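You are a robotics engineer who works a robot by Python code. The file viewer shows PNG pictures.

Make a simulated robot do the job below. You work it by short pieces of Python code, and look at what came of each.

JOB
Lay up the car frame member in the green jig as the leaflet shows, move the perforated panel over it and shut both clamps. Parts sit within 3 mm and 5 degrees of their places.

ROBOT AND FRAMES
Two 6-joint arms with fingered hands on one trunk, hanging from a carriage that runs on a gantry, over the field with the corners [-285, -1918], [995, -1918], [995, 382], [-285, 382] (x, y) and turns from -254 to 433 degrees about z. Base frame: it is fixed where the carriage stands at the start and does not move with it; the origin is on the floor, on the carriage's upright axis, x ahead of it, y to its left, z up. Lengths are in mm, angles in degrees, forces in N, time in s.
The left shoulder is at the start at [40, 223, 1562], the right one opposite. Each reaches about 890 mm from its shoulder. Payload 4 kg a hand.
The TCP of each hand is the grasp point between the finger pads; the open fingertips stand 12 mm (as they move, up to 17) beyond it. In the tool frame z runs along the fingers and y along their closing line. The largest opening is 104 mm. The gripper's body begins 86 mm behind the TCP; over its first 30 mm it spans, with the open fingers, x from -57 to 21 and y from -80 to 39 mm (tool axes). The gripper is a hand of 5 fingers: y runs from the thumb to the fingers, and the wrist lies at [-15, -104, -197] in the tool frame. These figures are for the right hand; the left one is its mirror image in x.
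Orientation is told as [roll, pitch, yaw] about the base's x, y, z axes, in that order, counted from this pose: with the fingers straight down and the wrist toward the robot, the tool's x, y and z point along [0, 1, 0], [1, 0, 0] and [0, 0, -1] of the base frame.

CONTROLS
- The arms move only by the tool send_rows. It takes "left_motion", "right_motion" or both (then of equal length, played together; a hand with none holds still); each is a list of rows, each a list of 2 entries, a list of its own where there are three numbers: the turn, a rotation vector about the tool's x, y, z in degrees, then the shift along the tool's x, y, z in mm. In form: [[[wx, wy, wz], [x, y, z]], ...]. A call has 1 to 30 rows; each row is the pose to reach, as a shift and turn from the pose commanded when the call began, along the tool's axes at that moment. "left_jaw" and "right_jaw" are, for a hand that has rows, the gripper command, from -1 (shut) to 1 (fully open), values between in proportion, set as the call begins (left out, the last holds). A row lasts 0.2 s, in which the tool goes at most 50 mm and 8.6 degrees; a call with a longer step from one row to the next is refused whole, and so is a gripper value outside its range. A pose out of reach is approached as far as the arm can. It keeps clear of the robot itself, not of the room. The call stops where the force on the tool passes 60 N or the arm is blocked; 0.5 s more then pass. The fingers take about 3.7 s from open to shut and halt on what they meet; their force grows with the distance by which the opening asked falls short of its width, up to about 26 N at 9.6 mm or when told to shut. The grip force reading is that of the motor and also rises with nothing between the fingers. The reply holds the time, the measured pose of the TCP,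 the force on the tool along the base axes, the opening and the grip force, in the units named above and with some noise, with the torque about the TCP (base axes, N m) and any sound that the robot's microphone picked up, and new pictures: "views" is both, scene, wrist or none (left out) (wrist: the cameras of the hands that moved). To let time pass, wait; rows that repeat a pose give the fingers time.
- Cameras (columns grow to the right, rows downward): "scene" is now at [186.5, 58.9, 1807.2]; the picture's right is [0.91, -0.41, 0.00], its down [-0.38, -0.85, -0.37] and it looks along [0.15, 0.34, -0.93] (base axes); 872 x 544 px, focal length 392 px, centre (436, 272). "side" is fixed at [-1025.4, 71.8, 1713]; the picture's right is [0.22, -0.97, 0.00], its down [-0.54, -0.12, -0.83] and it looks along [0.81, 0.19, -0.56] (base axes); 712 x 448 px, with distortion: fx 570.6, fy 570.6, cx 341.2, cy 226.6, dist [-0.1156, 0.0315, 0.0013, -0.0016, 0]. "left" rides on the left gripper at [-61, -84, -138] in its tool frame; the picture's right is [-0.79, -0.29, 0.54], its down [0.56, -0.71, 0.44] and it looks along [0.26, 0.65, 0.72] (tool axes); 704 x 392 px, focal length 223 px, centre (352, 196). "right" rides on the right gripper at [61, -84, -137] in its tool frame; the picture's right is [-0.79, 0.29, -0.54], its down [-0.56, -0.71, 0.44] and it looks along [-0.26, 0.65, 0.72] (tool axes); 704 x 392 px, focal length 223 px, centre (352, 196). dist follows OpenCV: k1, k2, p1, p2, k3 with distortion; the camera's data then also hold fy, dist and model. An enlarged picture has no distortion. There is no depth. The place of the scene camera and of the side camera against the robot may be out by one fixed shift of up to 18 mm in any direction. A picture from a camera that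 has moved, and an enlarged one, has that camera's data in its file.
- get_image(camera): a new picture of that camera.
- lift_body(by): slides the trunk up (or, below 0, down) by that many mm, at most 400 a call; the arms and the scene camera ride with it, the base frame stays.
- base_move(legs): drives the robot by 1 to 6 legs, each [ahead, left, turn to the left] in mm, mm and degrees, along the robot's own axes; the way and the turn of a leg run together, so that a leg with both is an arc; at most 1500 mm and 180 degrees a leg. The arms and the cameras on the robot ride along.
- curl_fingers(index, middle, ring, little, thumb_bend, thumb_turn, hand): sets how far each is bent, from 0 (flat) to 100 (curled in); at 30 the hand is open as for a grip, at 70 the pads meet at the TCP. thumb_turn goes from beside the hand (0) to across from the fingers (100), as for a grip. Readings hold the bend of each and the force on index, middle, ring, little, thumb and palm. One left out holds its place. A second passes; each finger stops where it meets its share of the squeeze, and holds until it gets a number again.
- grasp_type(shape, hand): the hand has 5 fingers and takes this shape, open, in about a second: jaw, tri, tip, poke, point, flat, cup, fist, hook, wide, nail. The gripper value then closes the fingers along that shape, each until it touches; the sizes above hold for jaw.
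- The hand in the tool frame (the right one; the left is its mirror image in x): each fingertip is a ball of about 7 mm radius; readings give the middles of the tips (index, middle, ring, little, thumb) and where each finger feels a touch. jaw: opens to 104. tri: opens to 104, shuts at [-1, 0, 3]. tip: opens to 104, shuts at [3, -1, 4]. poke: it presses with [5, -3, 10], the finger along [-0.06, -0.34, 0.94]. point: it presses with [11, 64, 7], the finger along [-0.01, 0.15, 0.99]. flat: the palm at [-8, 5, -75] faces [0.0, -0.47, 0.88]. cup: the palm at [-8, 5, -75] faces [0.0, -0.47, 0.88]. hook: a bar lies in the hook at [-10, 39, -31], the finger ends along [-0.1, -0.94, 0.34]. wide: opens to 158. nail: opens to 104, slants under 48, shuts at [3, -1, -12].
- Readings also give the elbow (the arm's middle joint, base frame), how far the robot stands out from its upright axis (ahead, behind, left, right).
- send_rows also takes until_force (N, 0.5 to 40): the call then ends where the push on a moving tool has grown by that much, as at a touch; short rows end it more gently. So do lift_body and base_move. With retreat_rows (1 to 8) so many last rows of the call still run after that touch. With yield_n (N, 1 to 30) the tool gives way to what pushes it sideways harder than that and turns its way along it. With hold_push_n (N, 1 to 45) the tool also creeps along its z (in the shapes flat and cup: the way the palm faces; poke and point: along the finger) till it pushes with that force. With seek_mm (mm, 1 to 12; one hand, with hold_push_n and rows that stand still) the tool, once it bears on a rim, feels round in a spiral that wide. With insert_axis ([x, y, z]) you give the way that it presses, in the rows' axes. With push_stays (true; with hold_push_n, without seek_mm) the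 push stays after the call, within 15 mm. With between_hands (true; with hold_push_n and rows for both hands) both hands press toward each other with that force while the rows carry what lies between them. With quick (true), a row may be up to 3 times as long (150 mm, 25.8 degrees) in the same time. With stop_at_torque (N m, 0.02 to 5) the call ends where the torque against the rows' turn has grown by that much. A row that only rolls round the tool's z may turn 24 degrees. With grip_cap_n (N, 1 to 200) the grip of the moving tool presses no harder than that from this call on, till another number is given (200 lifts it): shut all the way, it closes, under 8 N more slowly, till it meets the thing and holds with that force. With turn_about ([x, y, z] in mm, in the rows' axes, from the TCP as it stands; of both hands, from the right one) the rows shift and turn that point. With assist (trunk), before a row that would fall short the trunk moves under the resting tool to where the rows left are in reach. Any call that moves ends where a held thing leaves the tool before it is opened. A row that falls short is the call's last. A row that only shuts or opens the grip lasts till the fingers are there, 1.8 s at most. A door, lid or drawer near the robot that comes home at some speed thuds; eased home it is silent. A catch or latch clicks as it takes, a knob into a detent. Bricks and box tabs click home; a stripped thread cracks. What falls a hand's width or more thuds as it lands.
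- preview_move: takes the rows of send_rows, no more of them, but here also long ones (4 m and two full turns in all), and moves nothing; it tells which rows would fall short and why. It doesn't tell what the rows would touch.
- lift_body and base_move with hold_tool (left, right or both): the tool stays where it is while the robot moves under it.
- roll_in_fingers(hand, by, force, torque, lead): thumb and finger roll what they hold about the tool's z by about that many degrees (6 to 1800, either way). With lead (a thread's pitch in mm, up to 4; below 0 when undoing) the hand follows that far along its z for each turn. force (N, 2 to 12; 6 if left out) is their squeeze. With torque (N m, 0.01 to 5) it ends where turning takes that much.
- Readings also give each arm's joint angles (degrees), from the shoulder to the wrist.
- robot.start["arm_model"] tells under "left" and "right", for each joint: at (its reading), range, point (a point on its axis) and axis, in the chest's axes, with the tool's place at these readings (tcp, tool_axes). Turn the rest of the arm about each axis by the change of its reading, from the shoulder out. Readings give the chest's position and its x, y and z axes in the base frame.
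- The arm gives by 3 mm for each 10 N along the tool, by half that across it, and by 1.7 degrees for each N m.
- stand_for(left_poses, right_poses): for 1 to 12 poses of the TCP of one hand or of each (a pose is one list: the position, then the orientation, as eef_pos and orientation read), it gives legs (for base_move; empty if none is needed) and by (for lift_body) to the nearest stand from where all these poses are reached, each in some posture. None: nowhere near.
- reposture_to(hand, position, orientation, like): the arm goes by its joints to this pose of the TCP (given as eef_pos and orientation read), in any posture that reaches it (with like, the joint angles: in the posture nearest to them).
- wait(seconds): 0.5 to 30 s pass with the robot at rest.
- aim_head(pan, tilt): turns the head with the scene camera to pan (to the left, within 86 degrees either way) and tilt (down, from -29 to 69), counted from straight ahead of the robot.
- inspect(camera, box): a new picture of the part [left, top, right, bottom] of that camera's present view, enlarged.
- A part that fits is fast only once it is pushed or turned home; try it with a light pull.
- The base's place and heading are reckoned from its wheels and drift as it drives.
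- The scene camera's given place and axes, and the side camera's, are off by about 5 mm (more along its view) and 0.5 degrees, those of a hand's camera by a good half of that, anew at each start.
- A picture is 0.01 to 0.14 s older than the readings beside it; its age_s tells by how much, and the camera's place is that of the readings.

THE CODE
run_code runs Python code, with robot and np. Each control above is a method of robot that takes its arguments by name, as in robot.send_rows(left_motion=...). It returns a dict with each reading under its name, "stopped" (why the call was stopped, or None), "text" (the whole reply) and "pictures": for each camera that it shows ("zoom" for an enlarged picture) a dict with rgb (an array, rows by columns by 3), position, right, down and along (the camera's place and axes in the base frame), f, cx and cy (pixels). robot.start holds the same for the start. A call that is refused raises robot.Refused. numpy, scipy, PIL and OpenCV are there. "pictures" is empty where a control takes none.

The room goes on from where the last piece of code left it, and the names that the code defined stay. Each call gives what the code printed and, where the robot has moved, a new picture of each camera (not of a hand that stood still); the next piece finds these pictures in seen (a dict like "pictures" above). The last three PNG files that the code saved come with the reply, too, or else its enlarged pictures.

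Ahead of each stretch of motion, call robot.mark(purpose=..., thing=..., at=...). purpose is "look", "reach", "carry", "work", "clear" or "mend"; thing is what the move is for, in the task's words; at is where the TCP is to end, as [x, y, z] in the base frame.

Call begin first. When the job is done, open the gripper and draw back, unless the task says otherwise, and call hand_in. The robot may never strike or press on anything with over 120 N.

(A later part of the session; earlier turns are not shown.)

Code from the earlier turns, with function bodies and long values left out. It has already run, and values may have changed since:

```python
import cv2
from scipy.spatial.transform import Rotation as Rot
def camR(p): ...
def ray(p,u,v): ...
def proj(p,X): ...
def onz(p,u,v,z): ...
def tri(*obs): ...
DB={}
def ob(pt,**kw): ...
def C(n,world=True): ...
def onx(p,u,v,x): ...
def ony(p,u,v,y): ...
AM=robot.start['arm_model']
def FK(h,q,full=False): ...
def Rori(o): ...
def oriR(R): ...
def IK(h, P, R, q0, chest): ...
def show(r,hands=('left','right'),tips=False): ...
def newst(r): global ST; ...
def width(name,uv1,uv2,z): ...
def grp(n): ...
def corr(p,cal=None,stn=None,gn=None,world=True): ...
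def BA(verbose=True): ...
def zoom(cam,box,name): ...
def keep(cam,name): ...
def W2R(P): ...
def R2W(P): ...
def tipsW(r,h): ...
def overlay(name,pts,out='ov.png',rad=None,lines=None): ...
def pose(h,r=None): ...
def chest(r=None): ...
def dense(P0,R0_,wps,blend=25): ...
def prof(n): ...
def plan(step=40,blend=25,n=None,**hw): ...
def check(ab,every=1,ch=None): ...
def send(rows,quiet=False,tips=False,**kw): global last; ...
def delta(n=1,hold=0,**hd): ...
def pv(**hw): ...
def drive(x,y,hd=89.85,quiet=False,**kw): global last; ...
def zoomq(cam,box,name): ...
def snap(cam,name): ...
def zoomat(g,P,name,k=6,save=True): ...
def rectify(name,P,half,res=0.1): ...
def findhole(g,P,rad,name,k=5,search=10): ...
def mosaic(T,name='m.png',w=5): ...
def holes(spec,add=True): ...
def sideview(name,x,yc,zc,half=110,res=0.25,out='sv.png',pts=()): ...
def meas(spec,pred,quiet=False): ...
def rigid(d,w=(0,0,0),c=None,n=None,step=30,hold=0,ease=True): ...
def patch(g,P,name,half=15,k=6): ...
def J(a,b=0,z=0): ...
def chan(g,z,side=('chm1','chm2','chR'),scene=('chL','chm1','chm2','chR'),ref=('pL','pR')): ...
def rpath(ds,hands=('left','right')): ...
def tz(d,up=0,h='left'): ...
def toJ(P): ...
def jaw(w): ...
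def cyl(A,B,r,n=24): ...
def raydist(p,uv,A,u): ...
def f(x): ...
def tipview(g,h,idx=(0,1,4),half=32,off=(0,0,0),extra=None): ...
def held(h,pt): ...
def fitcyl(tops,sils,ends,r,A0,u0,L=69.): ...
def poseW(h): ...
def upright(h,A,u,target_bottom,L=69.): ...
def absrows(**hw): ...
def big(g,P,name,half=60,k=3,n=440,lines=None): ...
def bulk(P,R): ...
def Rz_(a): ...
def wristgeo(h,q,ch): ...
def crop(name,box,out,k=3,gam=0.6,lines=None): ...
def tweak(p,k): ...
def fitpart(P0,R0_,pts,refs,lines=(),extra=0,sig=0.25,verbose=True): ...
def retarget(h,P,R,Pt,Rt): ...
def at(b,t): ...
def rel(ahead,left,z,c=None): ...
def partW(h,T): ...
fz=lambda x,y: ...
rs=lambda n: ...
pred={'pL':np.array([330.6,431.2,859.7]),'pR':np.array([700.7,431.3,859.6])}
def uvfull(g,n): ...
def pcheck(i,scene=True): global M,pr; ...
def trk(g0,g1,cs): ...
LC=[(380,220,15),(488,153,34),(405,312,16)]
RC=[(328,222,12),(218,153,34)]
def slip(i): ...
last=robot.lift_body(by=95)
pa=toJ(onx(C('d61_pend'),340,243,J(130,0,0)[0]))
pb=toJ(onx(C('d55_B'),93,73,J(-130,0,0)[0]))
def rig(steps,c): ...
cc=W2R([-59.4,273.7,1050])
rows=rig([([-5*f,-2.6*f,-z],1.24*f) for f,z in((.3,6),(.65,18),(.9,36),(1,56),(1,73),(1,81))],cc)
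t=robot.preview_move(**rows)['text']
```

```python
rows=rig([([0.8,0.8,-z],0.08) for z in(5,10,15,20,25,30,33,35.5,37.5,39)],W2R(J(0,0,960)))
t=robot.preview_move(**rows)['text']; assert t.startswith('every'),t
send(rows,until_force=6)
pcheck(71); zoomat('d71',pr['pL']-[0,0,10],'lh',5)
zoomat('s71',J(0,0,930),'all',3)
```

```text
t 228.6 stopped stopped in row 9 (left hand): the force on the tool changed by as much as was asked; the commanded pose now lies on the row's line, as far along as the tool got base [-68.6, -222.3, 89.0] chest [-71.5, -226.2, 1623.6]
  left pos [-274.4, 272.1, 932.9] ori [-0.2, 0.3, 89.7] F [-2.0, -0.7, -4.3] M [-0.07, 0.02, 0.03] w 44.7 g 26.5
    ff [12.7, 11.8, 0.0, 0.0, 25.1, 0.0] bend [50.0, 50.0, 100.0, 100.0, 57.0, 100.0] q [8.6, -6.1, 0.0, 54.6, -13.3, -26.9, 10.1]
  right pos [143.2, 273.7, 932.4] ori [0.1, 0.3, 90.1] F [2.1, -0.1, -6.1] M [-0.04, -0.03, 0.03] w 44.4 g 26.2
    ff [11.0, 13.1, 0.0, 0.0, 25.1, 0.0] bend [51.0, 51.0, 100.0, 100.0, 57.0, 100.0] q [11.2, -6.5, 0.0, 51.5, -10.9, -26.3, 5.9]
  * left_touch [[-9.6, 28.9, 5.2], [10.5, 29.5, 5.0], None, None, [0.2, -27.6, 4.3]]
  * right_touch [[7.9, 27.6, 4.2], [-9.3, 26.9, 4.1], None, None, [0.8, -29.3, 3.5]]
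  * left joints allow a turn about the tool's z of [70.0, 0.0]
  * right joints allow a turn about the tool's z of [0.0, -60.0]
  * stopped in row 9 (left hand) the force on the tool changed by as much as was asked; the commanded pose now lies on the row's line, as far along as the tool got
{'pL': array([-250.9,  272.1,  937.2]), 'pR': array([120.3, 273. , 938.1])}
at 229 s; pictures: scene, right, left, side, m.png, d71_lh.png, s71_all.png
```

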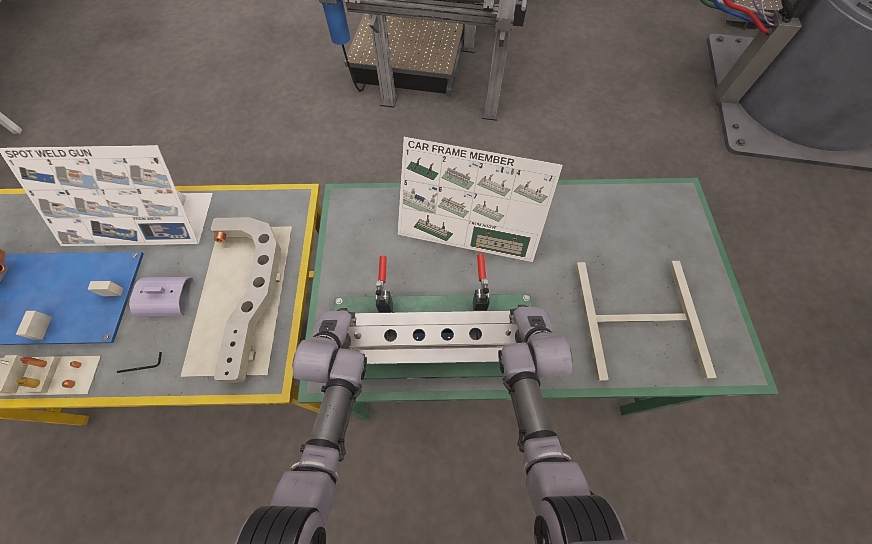

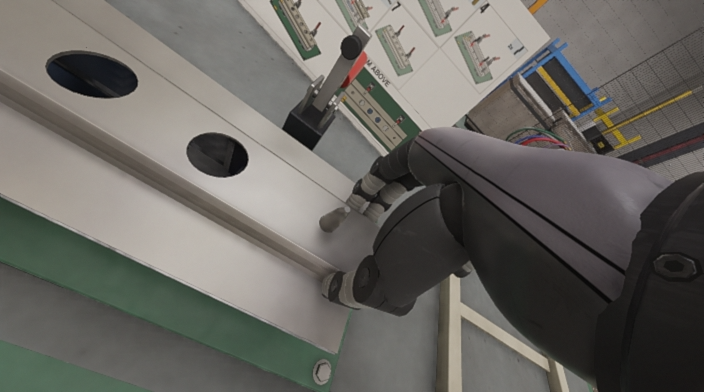

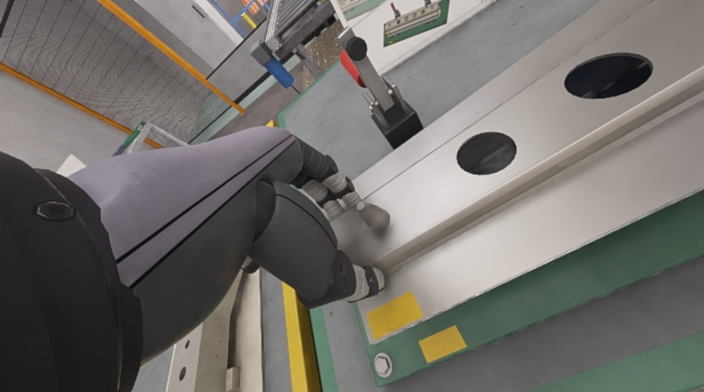

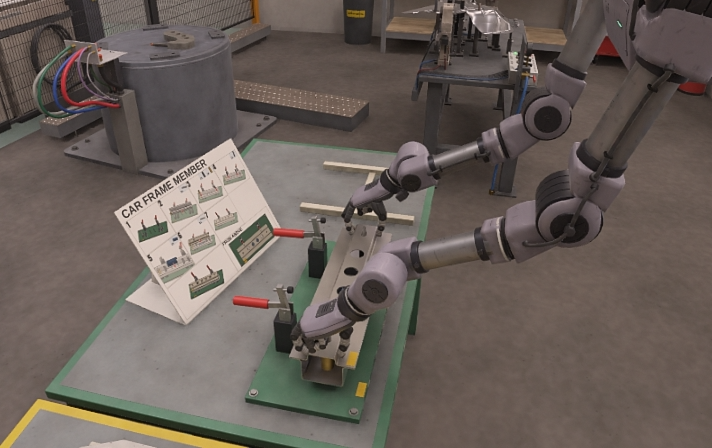

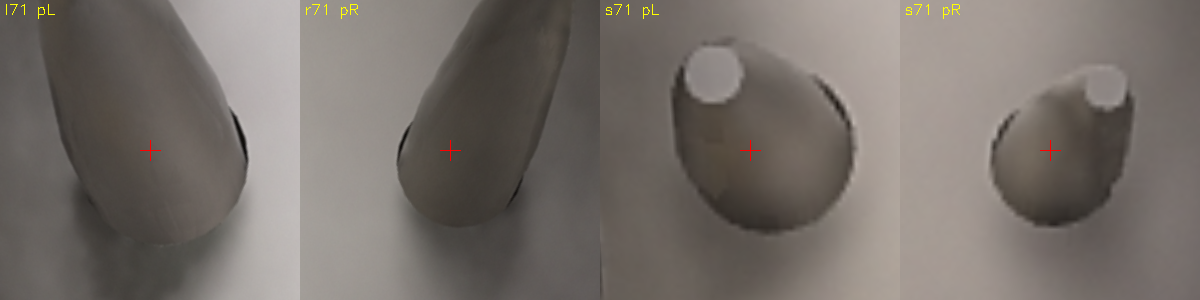

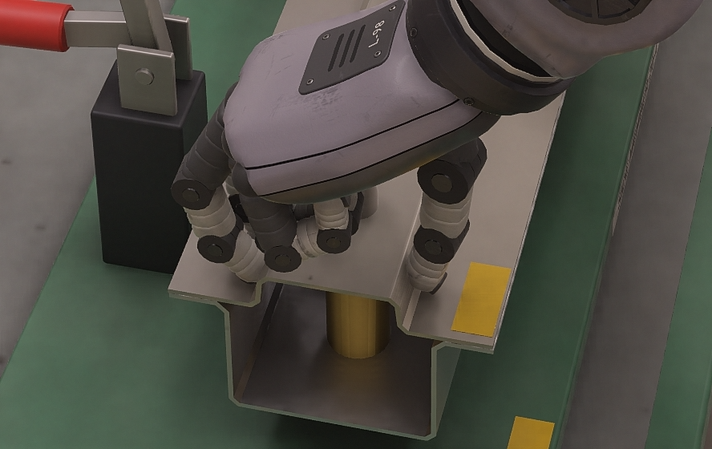

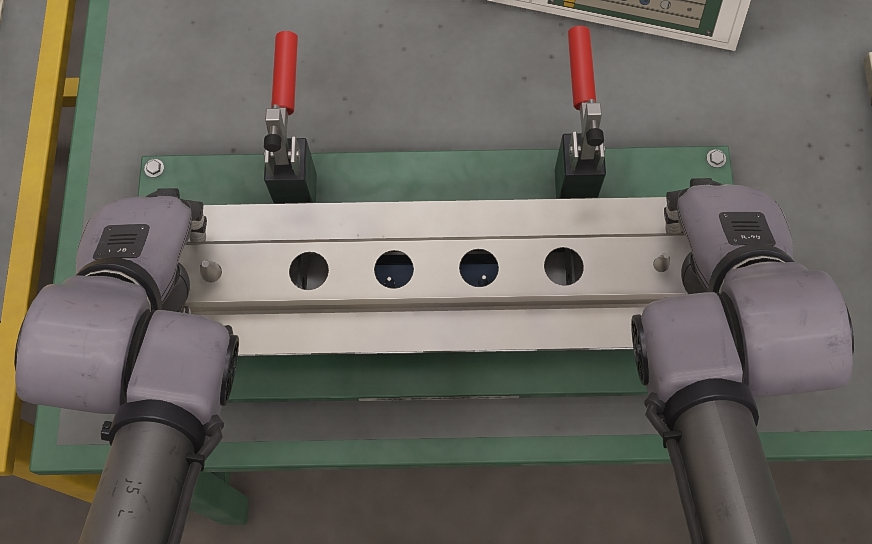

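```python
Rx_=lambda d:Rot.from_euler('x',d,degrees=True).as_matrix()
PIV=(101,944.5)
def clampPose(h,th,r=88,out=0,tilt=0,off=0):
    sg=-1 if h=='left' else 1
    z=np.array([-sg,0,0.]); y=np.array([0,0,-1.]); R0=Rx_(-3.6+off)@np.c_[np.cross(y,z),y,z]@Rx_(tilt)
    R=Rx_(th)@R0
    Hc_=J(sg*130,PIV[0],PIV[1])+Rx_(th)@np.array([0,r,9-(r-36)*4.8/76.5])
    return Hc_+R@np.array([0,0,10-out]),R
for ch in([-68,-30,1623.6,89.5],[-68,-80,1623.6,89.5],[-68,10,1623.6,89.5]):
  for tilt in(0,):
    print(ch,tilt); q=np.array([0,10,0,90,60,-50,-90.])
    for th in(96,72,48,24,0):
        P,R=clampPose('left',th,tilt=tilt); q,e=IK('left',P,R,q,np.array(ch)); print('  ',th,P.round(0),q.round(0),round(e,1),'wrist',(P+R@[15,-104,-197]).round(0))
print(AM['left']['point'])
```

```text
[-68, -30, 1623.6, 89.5] 0
   96 [-184.  357. 1031.] [ 12.  11.   0.  29. 125. -76. -52.] 0.0 wrist [-381.  254. 1012.]
   72 [-184.  394. 1030.] [  5.  11.   0.  54. 105. -59. -10.] 0.0 wrist [-381.  292. 1054.]
   48 [-184.  427. 1014.] [ 11.   8.   0.  52.  83. -60.  22.] 0.0 wrist [-381.  343. 1078.]
   24 [-184.  450.  986.] [ 30.   6.   0.  21.  72. -63.  35.] 5.1 wrist [-381.  400. 1078.]
   0 [-184.  460.  950.] [ 32.   4.   0.  20.  57. -64.  62.] 37.1 wrist [-381.  452. 1055.]
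[-68, -80, 1623.6, 89.5] 0
   96 [-184.  357. 1031.] [ 20.  11.   0.  20. 122. -74. -53.] 10.7 wrist [-381.  254. 1012.]
   72 [-184.  394. 1030.] [ 31.  10.   0.  10. 110. -67. -30.] 0.0 wrist [-381.  292. 1054.]
   48 [-184.  427. 1014.] [ 30.   8.   0.  22.  88. -60.   9.] 2.5 wrist [-381.  343. 1078.]
   24 [-184.  450.  986.] [ 34.   5.   0.  21.  68. -58.  40.] 24.7 wrist [-381.  400. 1078.]
   0 [-184.  460.  950.] [ 35.   2.   0.  19.  54. -60.  67.] 58.0 wrist [-381.  452. 1055.]
[-68, 10, 1623.6, 89.5] 0
   96 [-184.  357. 1031.] [  1.  12.   0.  44. 126. -73. -48.] 0.0 wrist [-381.  254. 1012.]
   72 [-184.  394. 1030.] [ -3.  11.   0.  63. 106. -58.  -9.] 0.0 wrist [-381.  292. 1054.]
   48 [-184.  427. 1014.] [  3.   9.   0.  63.  83. -59.  25.] 0.0 wrist [-381.  343. 1078.]
   24 [-184.  450.  986.] [ 16.   7.   0.  45.  70. -67.  45.] 0.0 wrist [-381.  400. 1078.]
   0 [-184.  460.  950.] [ 30.   4.   0.  20.  59. -67.  59.] 21.8 wrist [-381.  452. 1055.]
[[40.0, 152.3, 0.0], [40.0, 223.0, 0.0], [-10.6, 295.5, -53.3], [-106.7, 464.7, -198.5], [-19.6, 442.0, -249.4], [194.2, 406.9, -282.4], [227.3, 406.9, -326.3]]
at 229 s; pictures: none, as the robot has not moved
```

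```python
from scipy.spatial.transform import Slerp
def mix(Ra,Rb,f): return Slerp([0,1],Rot.from_matrix([Ra,Rb]))(f).as_matrix()
def mv1():
    hw={}
    for h,sg in(('left',1),('right',-1)):
        P,R=pose(h); S0=clampPose(h,0)[1]
        hw[h]=[(P+[0,0,45],oriR(R)),(P+[0,-35,85],oriR(mix(R,S0,0.2))),(rel(355,sg*200,1035),oriR(mix(R,S0,0.7)))]
    return plan(n=14,**hw)
rows,ab=mv1(); check(ab,2)
print(robot.preview_move(**rows)['text'][:300])
print([round(np.degrees((Rot.from_matrix(ab['left'][i][1]).inv()*Rot.from_matrix(ab['left'][i+1][1])).magnitude()),1) for i in range(13)])
for ch in([-68,125,1623.6,89.5],):
    q=np.array([0,10,0,90,60,-50,40.])
    for th,o in((0,60),(0,0),(24,0),(48,0),(72,0),(96,0),(96,70)):
        P,R=clampPose('left',th,out=o); q,e=IK('left',P,R,q,np.array(ch)); print('  ',th,P.round(0),q.round(0),round(e,1))
```

```text
left 0 [-274.  272.  950.] [  7.  -6.   0.  61. -11. -31.   8.] 0.0
left 2 [-274.  260.  992.] [  4.  -6.   0.  75.  -6. -47.  10.] 0.0
left 4 [-274.  238. 1016.] [  4.  -4.   0.  82.   0. -63.  18.] 0.0
left 6 [-272.  213. 1022.] [  3.  -1.   0.  85.   8. -73.  28.] 0.0
left 8 [-269.  187. 1026.] [  2.   2.   0.  87.  18. -80.  39.] 0.0
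left 10 [-266.  162. 1030.] [  0.   6.   0.  88.  29. -85.  50.] 0.0
left 12 [-263.  139. 1034.] [ -2.  10.   0.  89.  40. -87.  60.] 0.0
left 13 [-263.  134. 1035.] [ -3.  11.   0.  89.  43. -87.  62.] 0.0
right 0 [143. 274. 950.] [  9.  -7.   0.  58. -10. -31.   4.] 0.0
right 2 [143. 261. 992.] [  6.  -7.   0.  72.  -6. -47.   7.] 0.0
right 4 [ 143.  239. 1015.] [  6.  -5.   0.  80.   0. -62.  16.] 0.0
right 6 [ 142.  212. 1022.] [  5.  -2.   0.  83.   8. -73.  26.] 0.0
right 8 [ 140.  183. 1026.] [  4.   2.   0.  85.  18. -81.  36.] 0.0
right 10 [ 139.  155. 1030.] [  2.   6.   0.  87.  29. -86.  47.] 0.0
right 12 [ 137.  130. 1034.] [ -1.  10.   0.  88.  40. -88.  57.] 0.0
right 13 [ 137.  124. 1035.] [ -2.  11.   0.  88.  42. -89.  59.] 0.0
every row is in reach
left fingertips at the last pose, as now bent (base frame): [[-261.0, 154.0, 1005.0], [-269.0, 137.0, 1001.0], [-326.0, 128.0, 1058.0], [-336.0, 115.0, 1058.0], [-247.0, 123.0, 1061.0]]
right fingertips at the last pose, as now bent (base frame): [[140.0, 141.0, 1006.0], [147.0
[np.float64(1.3), np.float64(7.5), np.float64(7.5), np.float64(7.5), np.float64(7.5), np.float64(7.5), np.float64(7.5), np.float64(7.5), np.float64(7.5), np.float64(7.5), np.float64(7.5), np.float64(6.0), np.float64(3.0)]
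   0 [-244.  460.  950.] [ 10.  12.   0.  44.  67. -78.  59.] 0.0
   0 [-184.  460.  950.] [  6.   6.   0.  52.  62. -76.  65.] 0.0
   24 [-184.  450.  986.] [ -7.   8.   0.  73.  70. -67.  51.] 0.0
   48 [-184.  427. 1014.] [-16.  10.   0.  81.  86. -57.  25.] 0.0
   72 [-184.  394. 1030.] [-20.  13.   0.  77. 111. -56. -13.] 0.0
   96 [-184.  357. 1031.] [-17.  13.   0.  60. 130. -72. -52.] 0.0
   96 [-254.  357. 1031.] [-13.  20.   0.  51. 135. -79. -53.] 0.0
at 229 s; pictures: scene, side
```

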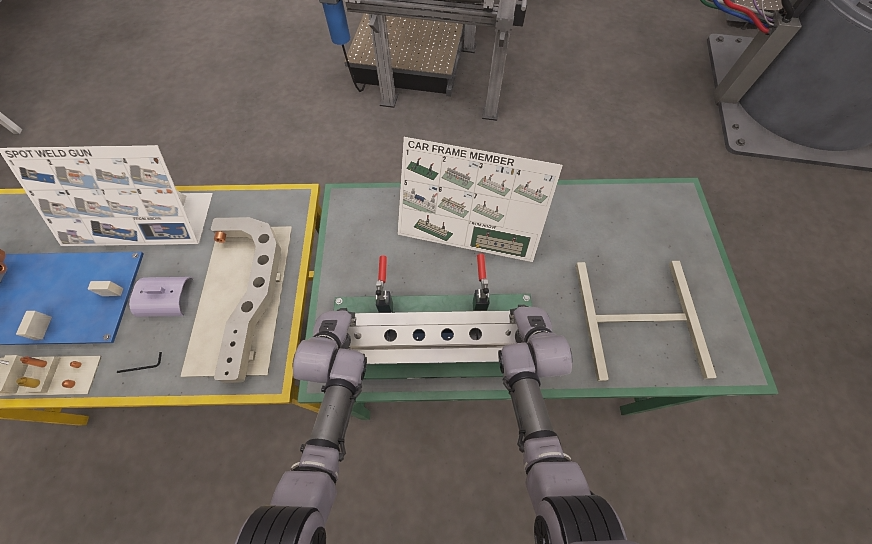

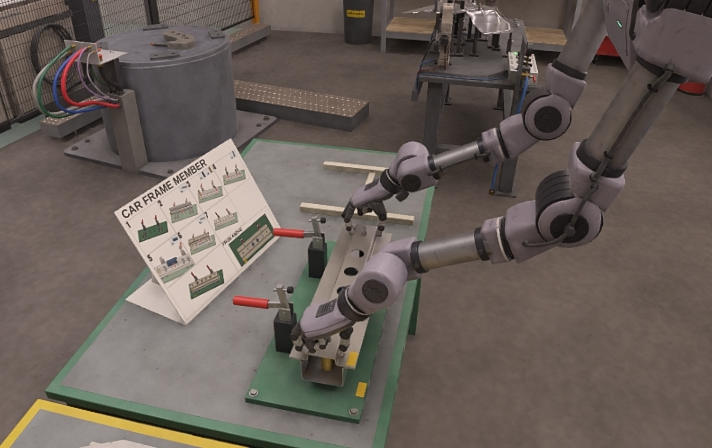

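```python
robot.mark(purpose='clear',thing='perforated panel',at=rel(355,-200,1035).tolist())
send(delta(n=1,hold=2,left=[0,0,-1.2],right=[0,0,-1.2]),left_jaw=jaw(64),right_jaw=jaw(64))
assert max(last['left_finger forces']+last['right_finger forces'])<3
rows,ab=mv1(); t=robot.preview_move(**rows)['text']; assert t.startswith('every'),t
send(rows)
for cam,k in(('scene','s'),('side','d'),('right','r'),('left','l')): snap(cam,f'{k}72')
zoomat('s72',J(0,30,930),'all',3.3); zoomat('d72',J(-230,0,915),'end',5); zoomat('d72',J(200,0,915),'far',6)
```

```text
t 230.4 stopped None base [-68.6, -222.4, 89.0] chest [-71.6, -225.7, 1623.7]
  left pos [-272.2, 273.4, 932.1] ori [-0.2, 0.2, 89.7] F [0.8, 0.0, 0.9] M [0.01, -0.02, -0.04] w 66.0 g 0.0
    ff [0.0, 0.4, 0.0, 0.0, 0.1, 0.1] bend [45.0, 45.0, 95.0, 96.0, 44.0, 99.0] q [9.0, -6.1, 0.0, 53.6, -13.7, -26.1, 10.5]
  right pos [145.3, 273.8, 930.7] ori [0.1, 0.1, 90.1] F [0.3, 1.1, 1.4] M [0.04, 0.0, -0.01] w 68.1 g 0.0
    ff [0.0, 1.0, 0.0, 0.0, 0.1, 0.0] bend [45.0, 42.0, 95.0, 96.0, 44.0, 99.0] q [11.2, -6.3, 0.0, 51.1, -10.7, -25.7, 5.9]
  * left_mean force [-0.22, -0.72, 0.38]
  * left_touch [None, [11.5, 39.1, 13.3], None, None, None]
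  * right_mean force [-0.04, -0.25, 1.0]
  * right_touch [None, [-11.4, 43.9, 11.9], None, None, None]
  * left joints allow a turn about the tool's z of [70.0, 0.0]
  * right joints allow a turn about the tool's z of [0.0, -60.0]
t 233.7 stopped None base [-68.6, -222.4, 89.0] chest [-71.5, -225.7, 1623.7]
  left pos [-260.6, 133.3, 1034.3] ori [-30.6, 62.2, 128.4] F [-0.1, 0.2, -0.6] M [-0.03, -0.02, -0.04] w 65.9 g 0.0
    ff [0.0, 0.1, 0.0, 0.1, 0.0, 0.1] bend [45.0, 45.0, 95.0, 96.0, 44.0, 99.0] q [-3.2, 10.7, 0.0, 89.5, 42.3, -86.5, 61.7]
  right pos [135.9, 124.2, 1035.3] ori [29.4, 62.5, 50.6] F [0.0, -0.2, 0.0] M [0.02, 0.03, -0.04] w 65.7 g 0.0
    ff [0.0, 0.1, 0.0, 0.1, 0.0, 0.1] bend [45.0, 45.0, 95.0, 96.0, 44.0, 99.0] q [-1.7, 10.3, 0.0, 88.3, 41.5, -88.7, 59.7]
  * left joints allow a turn about the tool's z of [100.0, -50.0]
  * right joints allow a turn about the tool's z of [50.0, -100.0]
at 234 s; pictures: scene, right, left, side, s72_all.png, d72_end.png, d72_far.png
```

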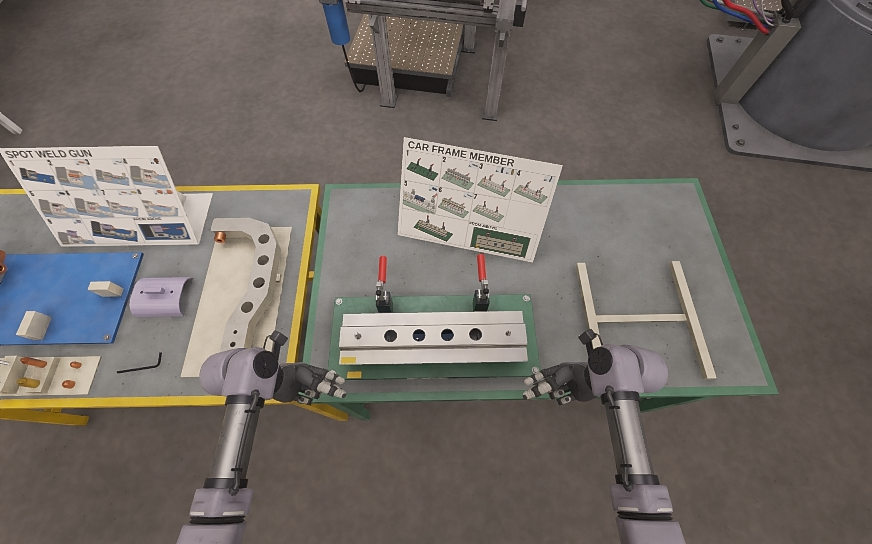

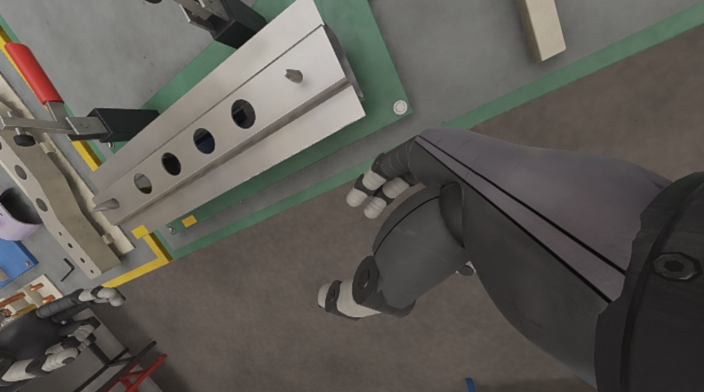

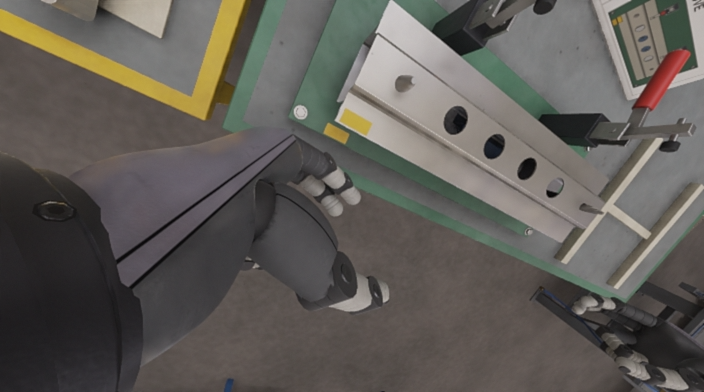

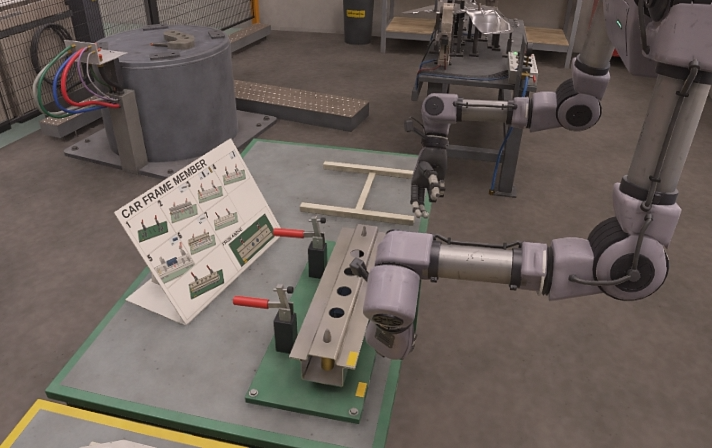

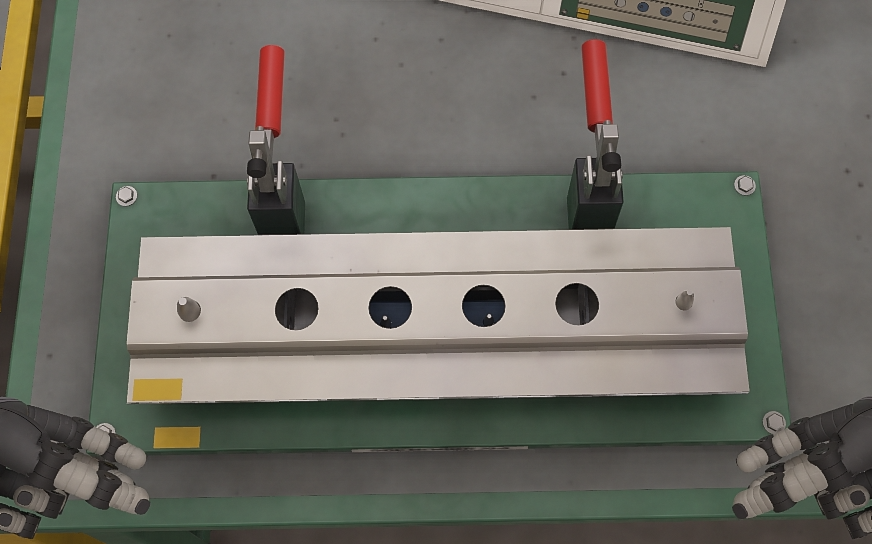

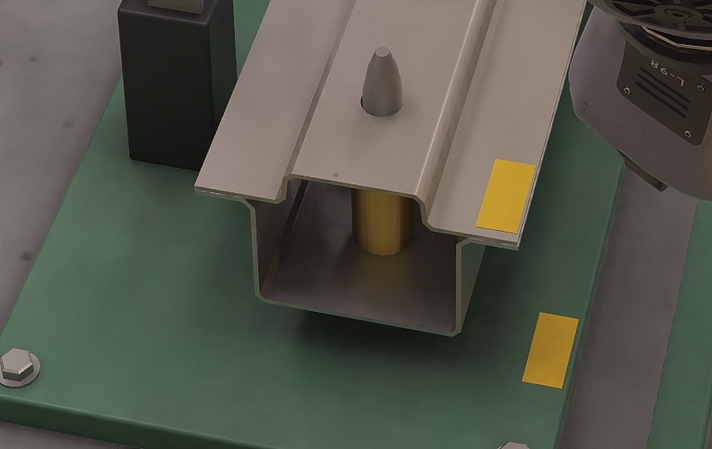

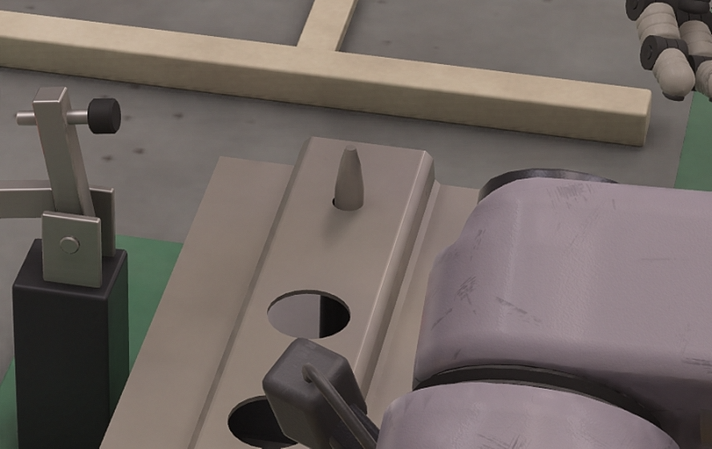

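```python
zoomat('d72',J(-130,140,960),'cL',6); zoomat('d72',J(130,140,960),'cR',6); zoomat('l72',J(130,130,970),'cR',3)
```

```text
at 234 s; pictures: d72_cL.png, d72_cR.png, l72_cR.png
```

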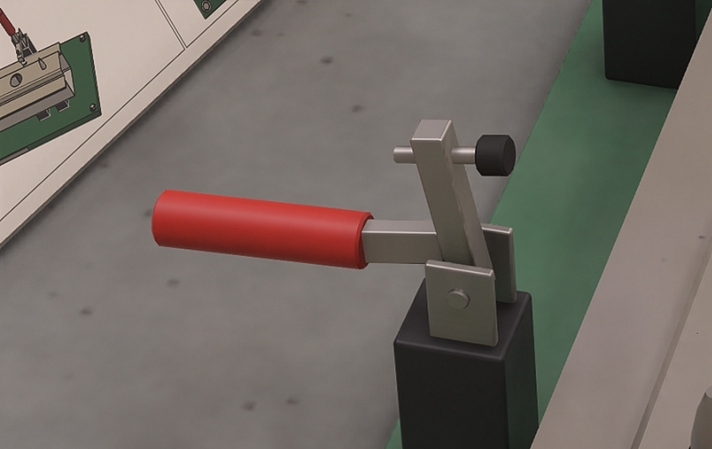

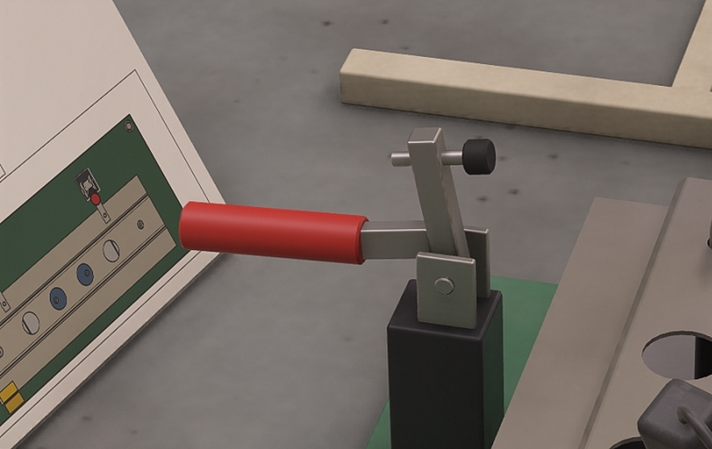

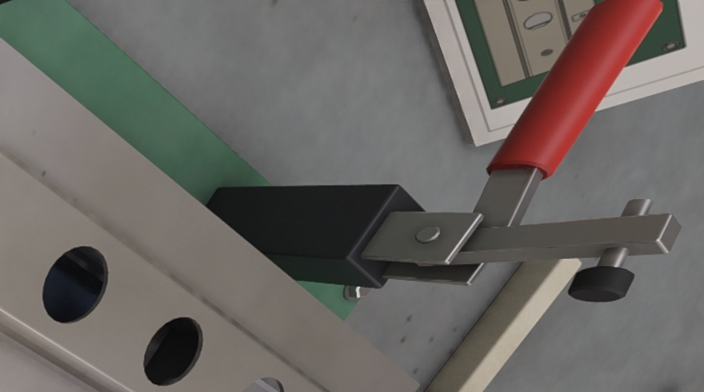

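```python
dL,dR,lR,sa=C('d72_cL'),C('d72_cR'),C('l72_cR'),C('s72_all')
X,e=tri((dR,444,286),(lR,428,235)); print('pivot R',toJ(X),e)
X,e=tri((dR,444,286),(sa,584,176)); print('pivot R',toJ(X),e)
for da in(-12,-14): print('pivot L',toJ(onx(dL,457,299,J(-130+da,0,0)[0])),'R',toJ(onx(dR,444,286,J(130+da,0,0)[0])))
for nm,a,b in(('h end',(160,218),(186,225)),('h start',(365,239),(361,239)),('pad',(509,156),(490,157)),('spindle end',(396,154),(392,159))): print(nm,toJ(onx(dL,*a,J(-130,0,0)[0])),toJ(onx(dR,*b,J(130,0,0)[0])))
print(toJ(onz(sa,272,47,949)),toJ(onz(sa,594,42,949)))
```

```text
pivot R [105.8   98.12 951.95] [1.0, 1.0]
pivot R [115.85 100.32 945.75] [0.0, 0.0]
pivot L [-142.03  101.61  943.6 ] R [117.97 100.94 944.22]
pivot L [-144.03  100.87  945.52] R [115.97 100.37 945.67]
h end [-130.06  213.49  947.89] [129.94 212.58 948.71]
h start [-130.04  137.97  953.11] [129.96 138.45 953.18]
pad [-130.03   84.15 1000.1 ] [ 129.97   84.26 1000.31]
spindle end [-130.04  124.09  993.48] [129.96 124.27 993.55]
[-130.21  215.99  949.  ] [130.85 215.58 949.  ]
at 234 s; pictures: none, as the robot has not moved
```

```python
PIV=(100.8,945.2)
def clampPose(h,th,r=86,out=0,tilt=0,off=0):
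    sg=-1 if h=='left' else 1
    z=np.array([-sg,0,0.]); y=np.array([0,0,-1.]); R0=Rx_(-3.7+off)@np.c_[np.cross(y,z),y,z]@Rx_(tilt)
    R=Rx_(th)@R0
    Hc_=J(sg*130,PIV[0],PIV[1])+Rx_(th)@np.array([0,r,7.95-(r-37.4)*4.85/74.8])
    return W2R(Hc_+R@np.array([0,0,9-out])),R
robot.mark(purpose='reach',thing='both clamps',at=clampPose('right',0)[0].tolist())
drive(-65,125,90)
hw={}
for h in('left','right'):
    P1,R1=clampPose(h,0,out=55); P2,_=clampPose(h,0)
    hw[h]=[(P1+[0,0,4],R1),(P2,R1)]
try: rows,ab=plan(n=9,**hw)
except Exception as e: print(e); rows,ab=plan(n=9,**{h:[(p,oriR(R)) for p,R in w] for h,w in hw.items()})
check(ab,1); print(robot.preview_move(**rows)['text'][:400])
print([round(float(np.degrees((Rot.from_matrix(ab['left'][i][1]).inv()*Rot.from_matrix(ab['left'][i+1][1])).magnitude())),1) for i in range(8)])
print(ab['left'][-1][1].round(2),ab['right'][-1][1].round(2))
```

```text
t 236.3 stopped None base [-61.0, 129.5, 89.0] chest [-61.4, 130.6, 1623.1]
  left pos [-253.6, 490.5, 1033.6] ori [-30.6, 62.1, 128.6] F [-0.7, 0.0, -0.6] M [0.01, 0.0, -0.01] w 65.9 g 0.0
    ff [0.0, 0.0, 0.1, 0.0, 0.0, 0.0] bend [45.0, 45.0, 95.0, 96.0, 44.0, 99.0] q [-3.2, 10.6, 0.0, 89.5, 42.2, -86.5, 61.7]
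  right pos [141.5, 483.5, 1036.1] ori [29.4, 62.4, 51.1] F [-0.3, -0.1, -0.1] M [-0.03, 0.01, 0.01] w 65.7 g 0.0
    ff [0.1, 0.1, 0.1, 0.0, 0.0, 0.0] bend [45.0, 45.0, 95.0, 96.0, 44.0, 99.0] q [-1.7, 10.2, 0.0, 88.2, 41.5, -88.7, 59.5]
left 0 [-253.  488. 1028.] [ -3.  11.   0.  88.  44. -86.  62.] 0.0
left 1 [-251.  484. 1017.] [ -2.  12.   0.  84.  48. -85.  64.] 0.0
left 2 [-248.  478. 1004.] [ -1.  12.   0.  78.  52. -83.  65.] 0.0
left 3 [-246.  473.  990.] [ -0.  13.   0.  72.  56. -82.  65.] 0.0
left 4 [-244.  467.  977.] [  1.  13.   0.  66.  61. -81.  65.] 0.0
left 5 [-241.  462.  963.] [  4.  13.   0.  57.  65. -80.  63.] 0.0
left 6 [-226.  458.  954.] [  5.  12.   0.  52.  67. -79.  63.] 0.0
left 7 [-199.  458.  951.] [  5.   9.   0.  53.  65. -77.  65.] 0.0
left 8 [-185.  458.  950.] [  4.   7.   0.  54.  63. -77.  65.] 0.0
right 0 [ 140.  482. 1031.] [ -1.  10.   0.  87.  43. -88.  60.] 0.0
right 1 [ 136.  478. 1019.] [ -1.  11.   0.  83.  46. -87.  62.] 0.0
right 2 [ 131.  474. 1005.] [  0.  11.   0.  77.  50. -85.  63.] 0.0
right 3 [126. 470. 991.] [  2.  11.   0.  71.  54. -84.  64.] 0.0
right 4 [121. 465. 978.] [  3.  11.   0.  64.  58. -82.  64.] 0.0
right 5 [116. 461. 964.] [  6.  11.   0.  56.  63. -81.  63.] 0.0
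right 6 [ 99. 458. 954.] [  8.  10.   0.  50.  64. -79.  62.] 0.0
right 7 [ 72. 458. 951.] [  7.   7.   0.  51.  62. -78.  64.] 0.0
right 8 [ 57. 458. 950.] [  6.   5.   0.  52.  61. -77.  65.] 0.0
every row is in reach
left fingertips at the last pose, as now bent (base frame): [[-180.0, 464.0, 911.0], [-181.0, 445.0, 912.0], [-240.0, 432.0, 959.0], [-247.0, 416.0, 963.0], [-182.0, 460.0, 991.0]]
right fingertips at the last pose, as now bent (base frame): [[54.0, 465.0, 910.0], [54.0, 446.0, 911.0], [113.0, 433.0, 958.0], [120.0, 417.0, 962.0], [55.0, 461.0, 989.0]]
[5.0, 6.3, 6.3, 6.3, 6.3, 4.3, 0.0, 0.0]
[[ 0.    0.    1.  ]
 [-1.   -0.06  0.  ]
 [ 0.06 -1.    0.  ]] [[ 0.    0.   -1.  ]
 [ 1.   -0.06  0.  ]
 [-0.06 -1.    0.  ]]
at 236 s; pictures: scene, right, left, side
```

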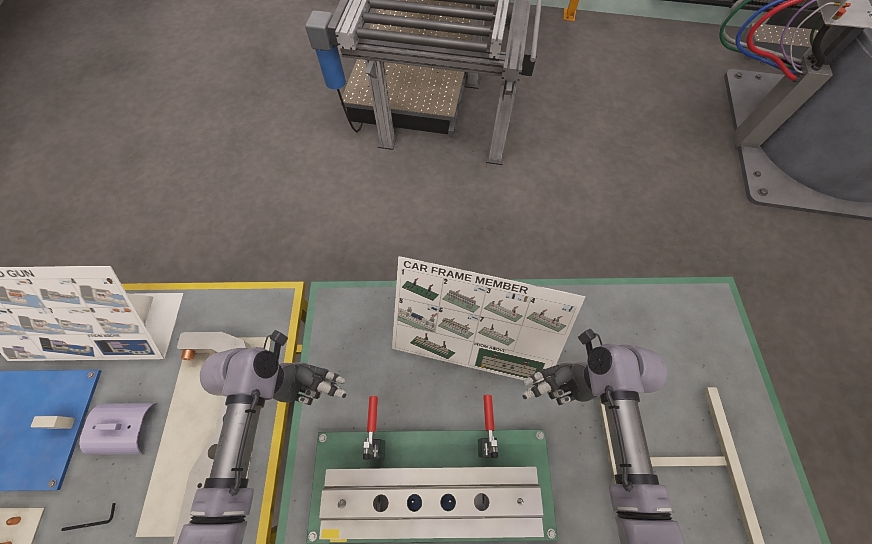

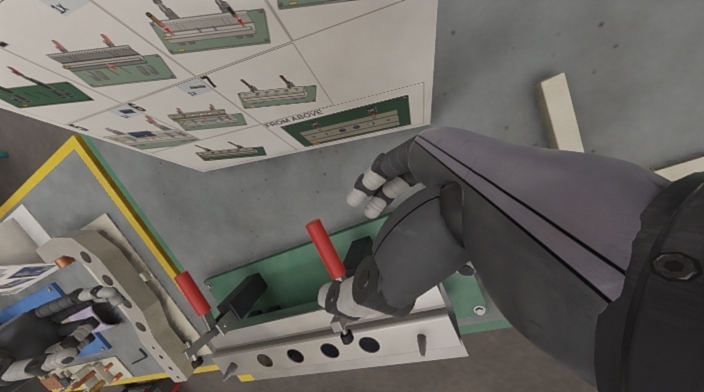

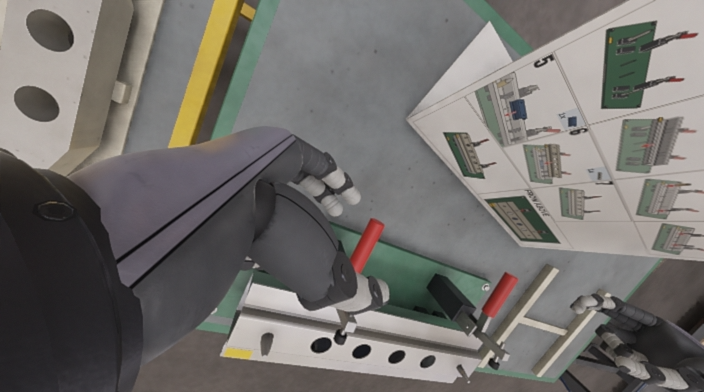

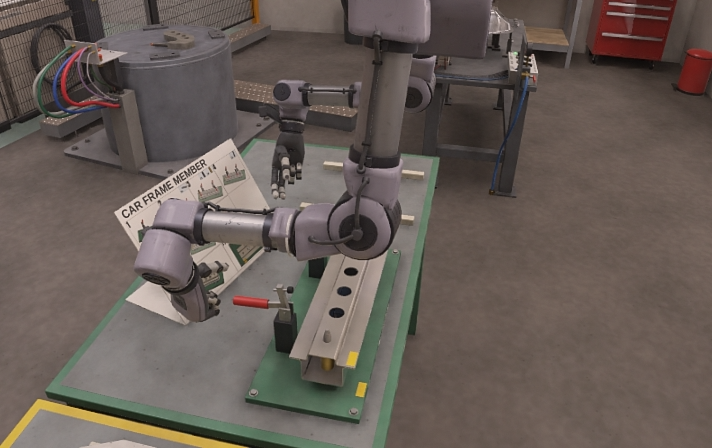

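```python
send(rows,tips=True,left_jaw=jaw(40),right_jaw=jaw(40),grip_cap_n=10)
for cam,k in(('scene','s'),('side','d'),('right','r'),('left','l')): snap(cam,f'{k}73')
for h in('left','right'): print(h,pose(h)[0]-clampPose(h,0)[0],np.degrees(Rot.from_matrix(pose(h)[1]@clampPose(h,0)[1].T).as_rotvec()))
zoomat('s73',J(0,150,950),'all',3); zoomat('l73',J(-130,180,950),'h',1.8); zoomat('r73',J(130,180,950),'h',1.8)
```

```text
t 238.6 stopped None base [-58.1, 135.0, 88.8] chest [-61.4, 131.0, 1623.1]
  left pos [-182.1, 459.5, 949.9] ori [92.4, 86.2, -87.9] F [-0.1, -0.1, -0.3] M [-0.02, 0.0, 0.0] w 38.7 g 0.0
    ff [0.0, 0.1, 0.1, 0.0, 0.1, 0.1] bend [55.0, 54.0, 95.0, 96.0, 55.0, 100.0] q [4.5, 7.1, 0.0, 53.6, 63.1, -76.6, 65.1]
    tips [[-7.6, 27.3, 3.5], [9.5, 27.1, 4.2], [25.1, -7.2, -54.0], [41.9, -10.7, -61.6], [-0.4, -28.3, 3.1]]
  right pos [59.3, 459.6, 950.1] ori [-91.2, 86.2, -91.4] F [0.3, 0.5, -0.4] M [0.0, 0.01, -0.03] w 40.4 g 0.0
    ff [0.1, 0.1, 0.0, 0.0, 0.1, 0.1] bend [55.0, 54.0, 95.0, 96.0, 53.0, 100.0] q [6.4, 5.6, 0.0, 51.7, 61.0, -77.1, 64.5]
    tips [[8.5, 26.4, 3.9], [-10.4, 28.3, 3.6], [-25.8, -7.1, -55.2], [-41.7, -10.0, -62.3], [-0.2, -28.1, 2.8]]
  * left joints allow a turn about the tool's z of [60.0, -20.0]
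  * right joints allow a turn about the tool's z of [20.0, -60.0]
left [ 2.66  1.46 -0.1 ] [-0.1  -0.16 -0.29]
right [2.06 1.56 0.1 ] [-0.1   0.08 -0.2 ]
at 239 s; pictures: scene, right, left, side, s73_all.png, l73_h.png, r73_h.png
```

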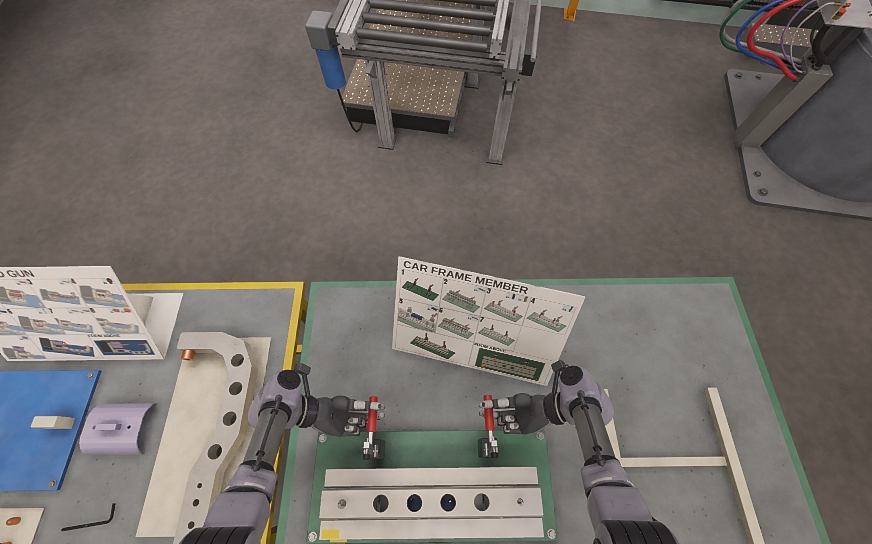

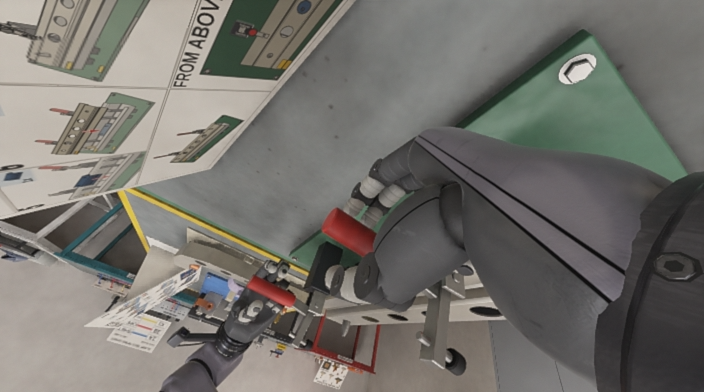

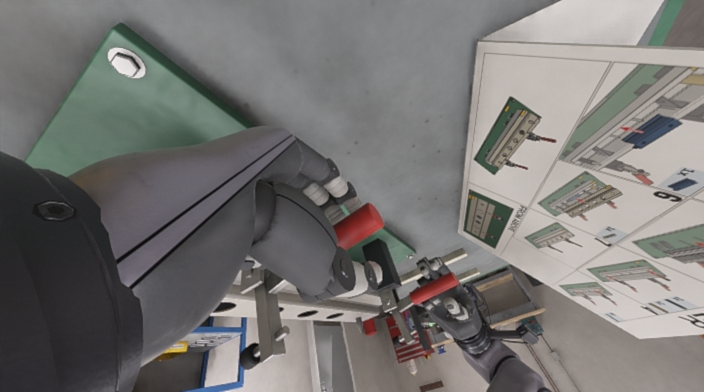

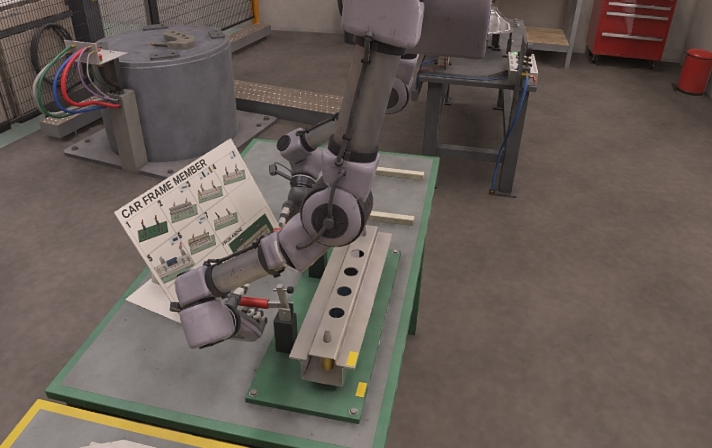

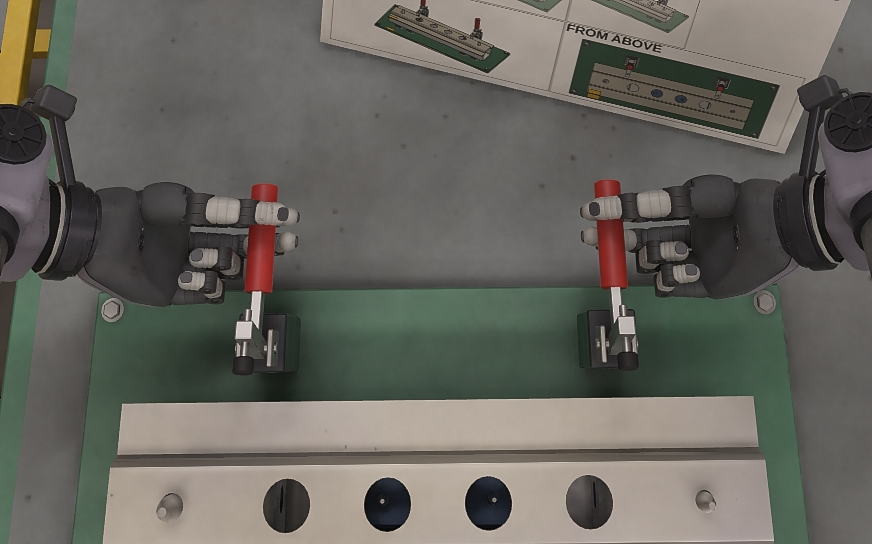

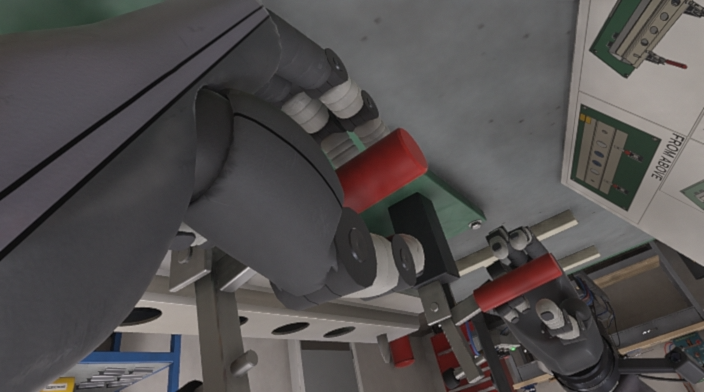

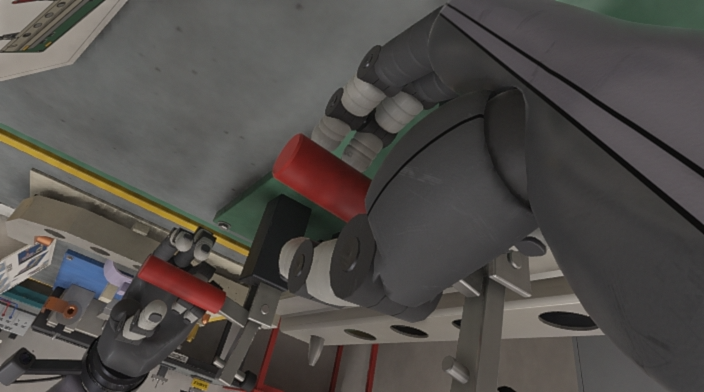

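```python
def arc(ths,hands=('left','right')):
    out={}
    for h in hands:
        P,R=pose(h); c=W2R(J(0,*PIV))+[0,0.5,0]; rows=[]
        for t in ths:
            Q=Rx_(t)@(P-c)+c; rows.append([(R.T@np.array([t,0,0.])).tolist(),(R.T@(Q-P)).tolist()])
        out[h+'_motion']=rows
    return out
t=robot.preview_move(**arc(np.arange(8,105,8)))['text']; print(t[:300]); assert t.startswith('every')
send(delta(n=1,hold=3,left=[-1.5,0,0],right=[-2,0,0]),tips=True,left_jaw=-1,right_jaw=-1,grip_cap_n=10)
for cam,k in(('scene','s'),('side','d'),('right','r'),('left','l')): snap(cam,f'{k}74')
zoomat('d74',J(-130,140,960),'cL',5); zoomat('l74',J(-130,180,950),'h',1.8); zoomat('r74',J(130,180,950),'h',1.8)
```

```text
every row is in reach
left fingertips at the last pose, as now bent (base frame): [[-180.0, 370.0, 1042.0], [-180.0, 373.0, 1024.0], [-239.0, 343.0, 1003.0], [-246.0, 342.0, 986.0], [-181.0, 318.0, 1024.0]]
right fingertips at the last pose, as now bent (base frame): [[54.0, 370.0, 1040.0], [54.0, 3
t 239.9 stopped None base [-58.1, 135.0, 88.8] chest [-61.3, 131.0, 1623.0]
  left pos [-183.9, 458.4, 950.0] ori [93.0, 86.3, -87.2] F [1.3, -0.4, -0.8] M [-0.03, -0.05, 0.01] w 6.7 g 0.0
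    ff [1.3, 0.2, 0.0, 0.0, 0.1, 0.0] bend [66.0, 67.0, 95.0, 96.0, 66.0, 100.0] q [4.4, 7.3, 0.0, 53.8, 63.3, -76.8, 65.1]
    tips [[-6.3, 11.4, 4.5], [9.5, 10.0, 3.9], [25.1, -7.2, -54.0], [41.9, -10.7, -61.6], [-1.0, -12.8, 2.6]]
  right pos [56.5, 459.8, 949.8] ori [-90.9, 86.1, -91.2] F [-0.2, 0.9, -1.4] M [0.03, 0.01, -0.04] w 14.8 g 0.1
    ff [0.7, 0.4, 0.0, 0.0, 0.0, 0.0] bend [66.0, 66.0, 95.0, 96.0, 62.0, 100.0] q [6.3, 5.4, 0.0, 51.9, 60.8, -77.1, 64.7]
    tips [[6.8, 12.5, 4.0], [-9.6, 12.0, 4.2], [-25.8, -7.1, -55.2], [-41.7, -10.0, -62.3], [-0.4, -16.9, 2.8]]
  * left_mean force [0.42, -0.05, -0.72]
  * left_touch [[-6.7, 8.8, -4.6], None, None, None, None]
  * right_mean force [-0.47, -0.27, 0.04]
  * right_touch [[7.2, 10.1, -2.7], [-10.4, 6.8, -1.0], None, None, None]
  * left joints allow a turn about the tool's z of [60.0, -20.0]
  * right joints allow a turn about the tool's z of [20.0, -60.0]
at 240 s; pictures: scene, right, left, side, d74_cL.png, l74_h.png, r74_h.png
```

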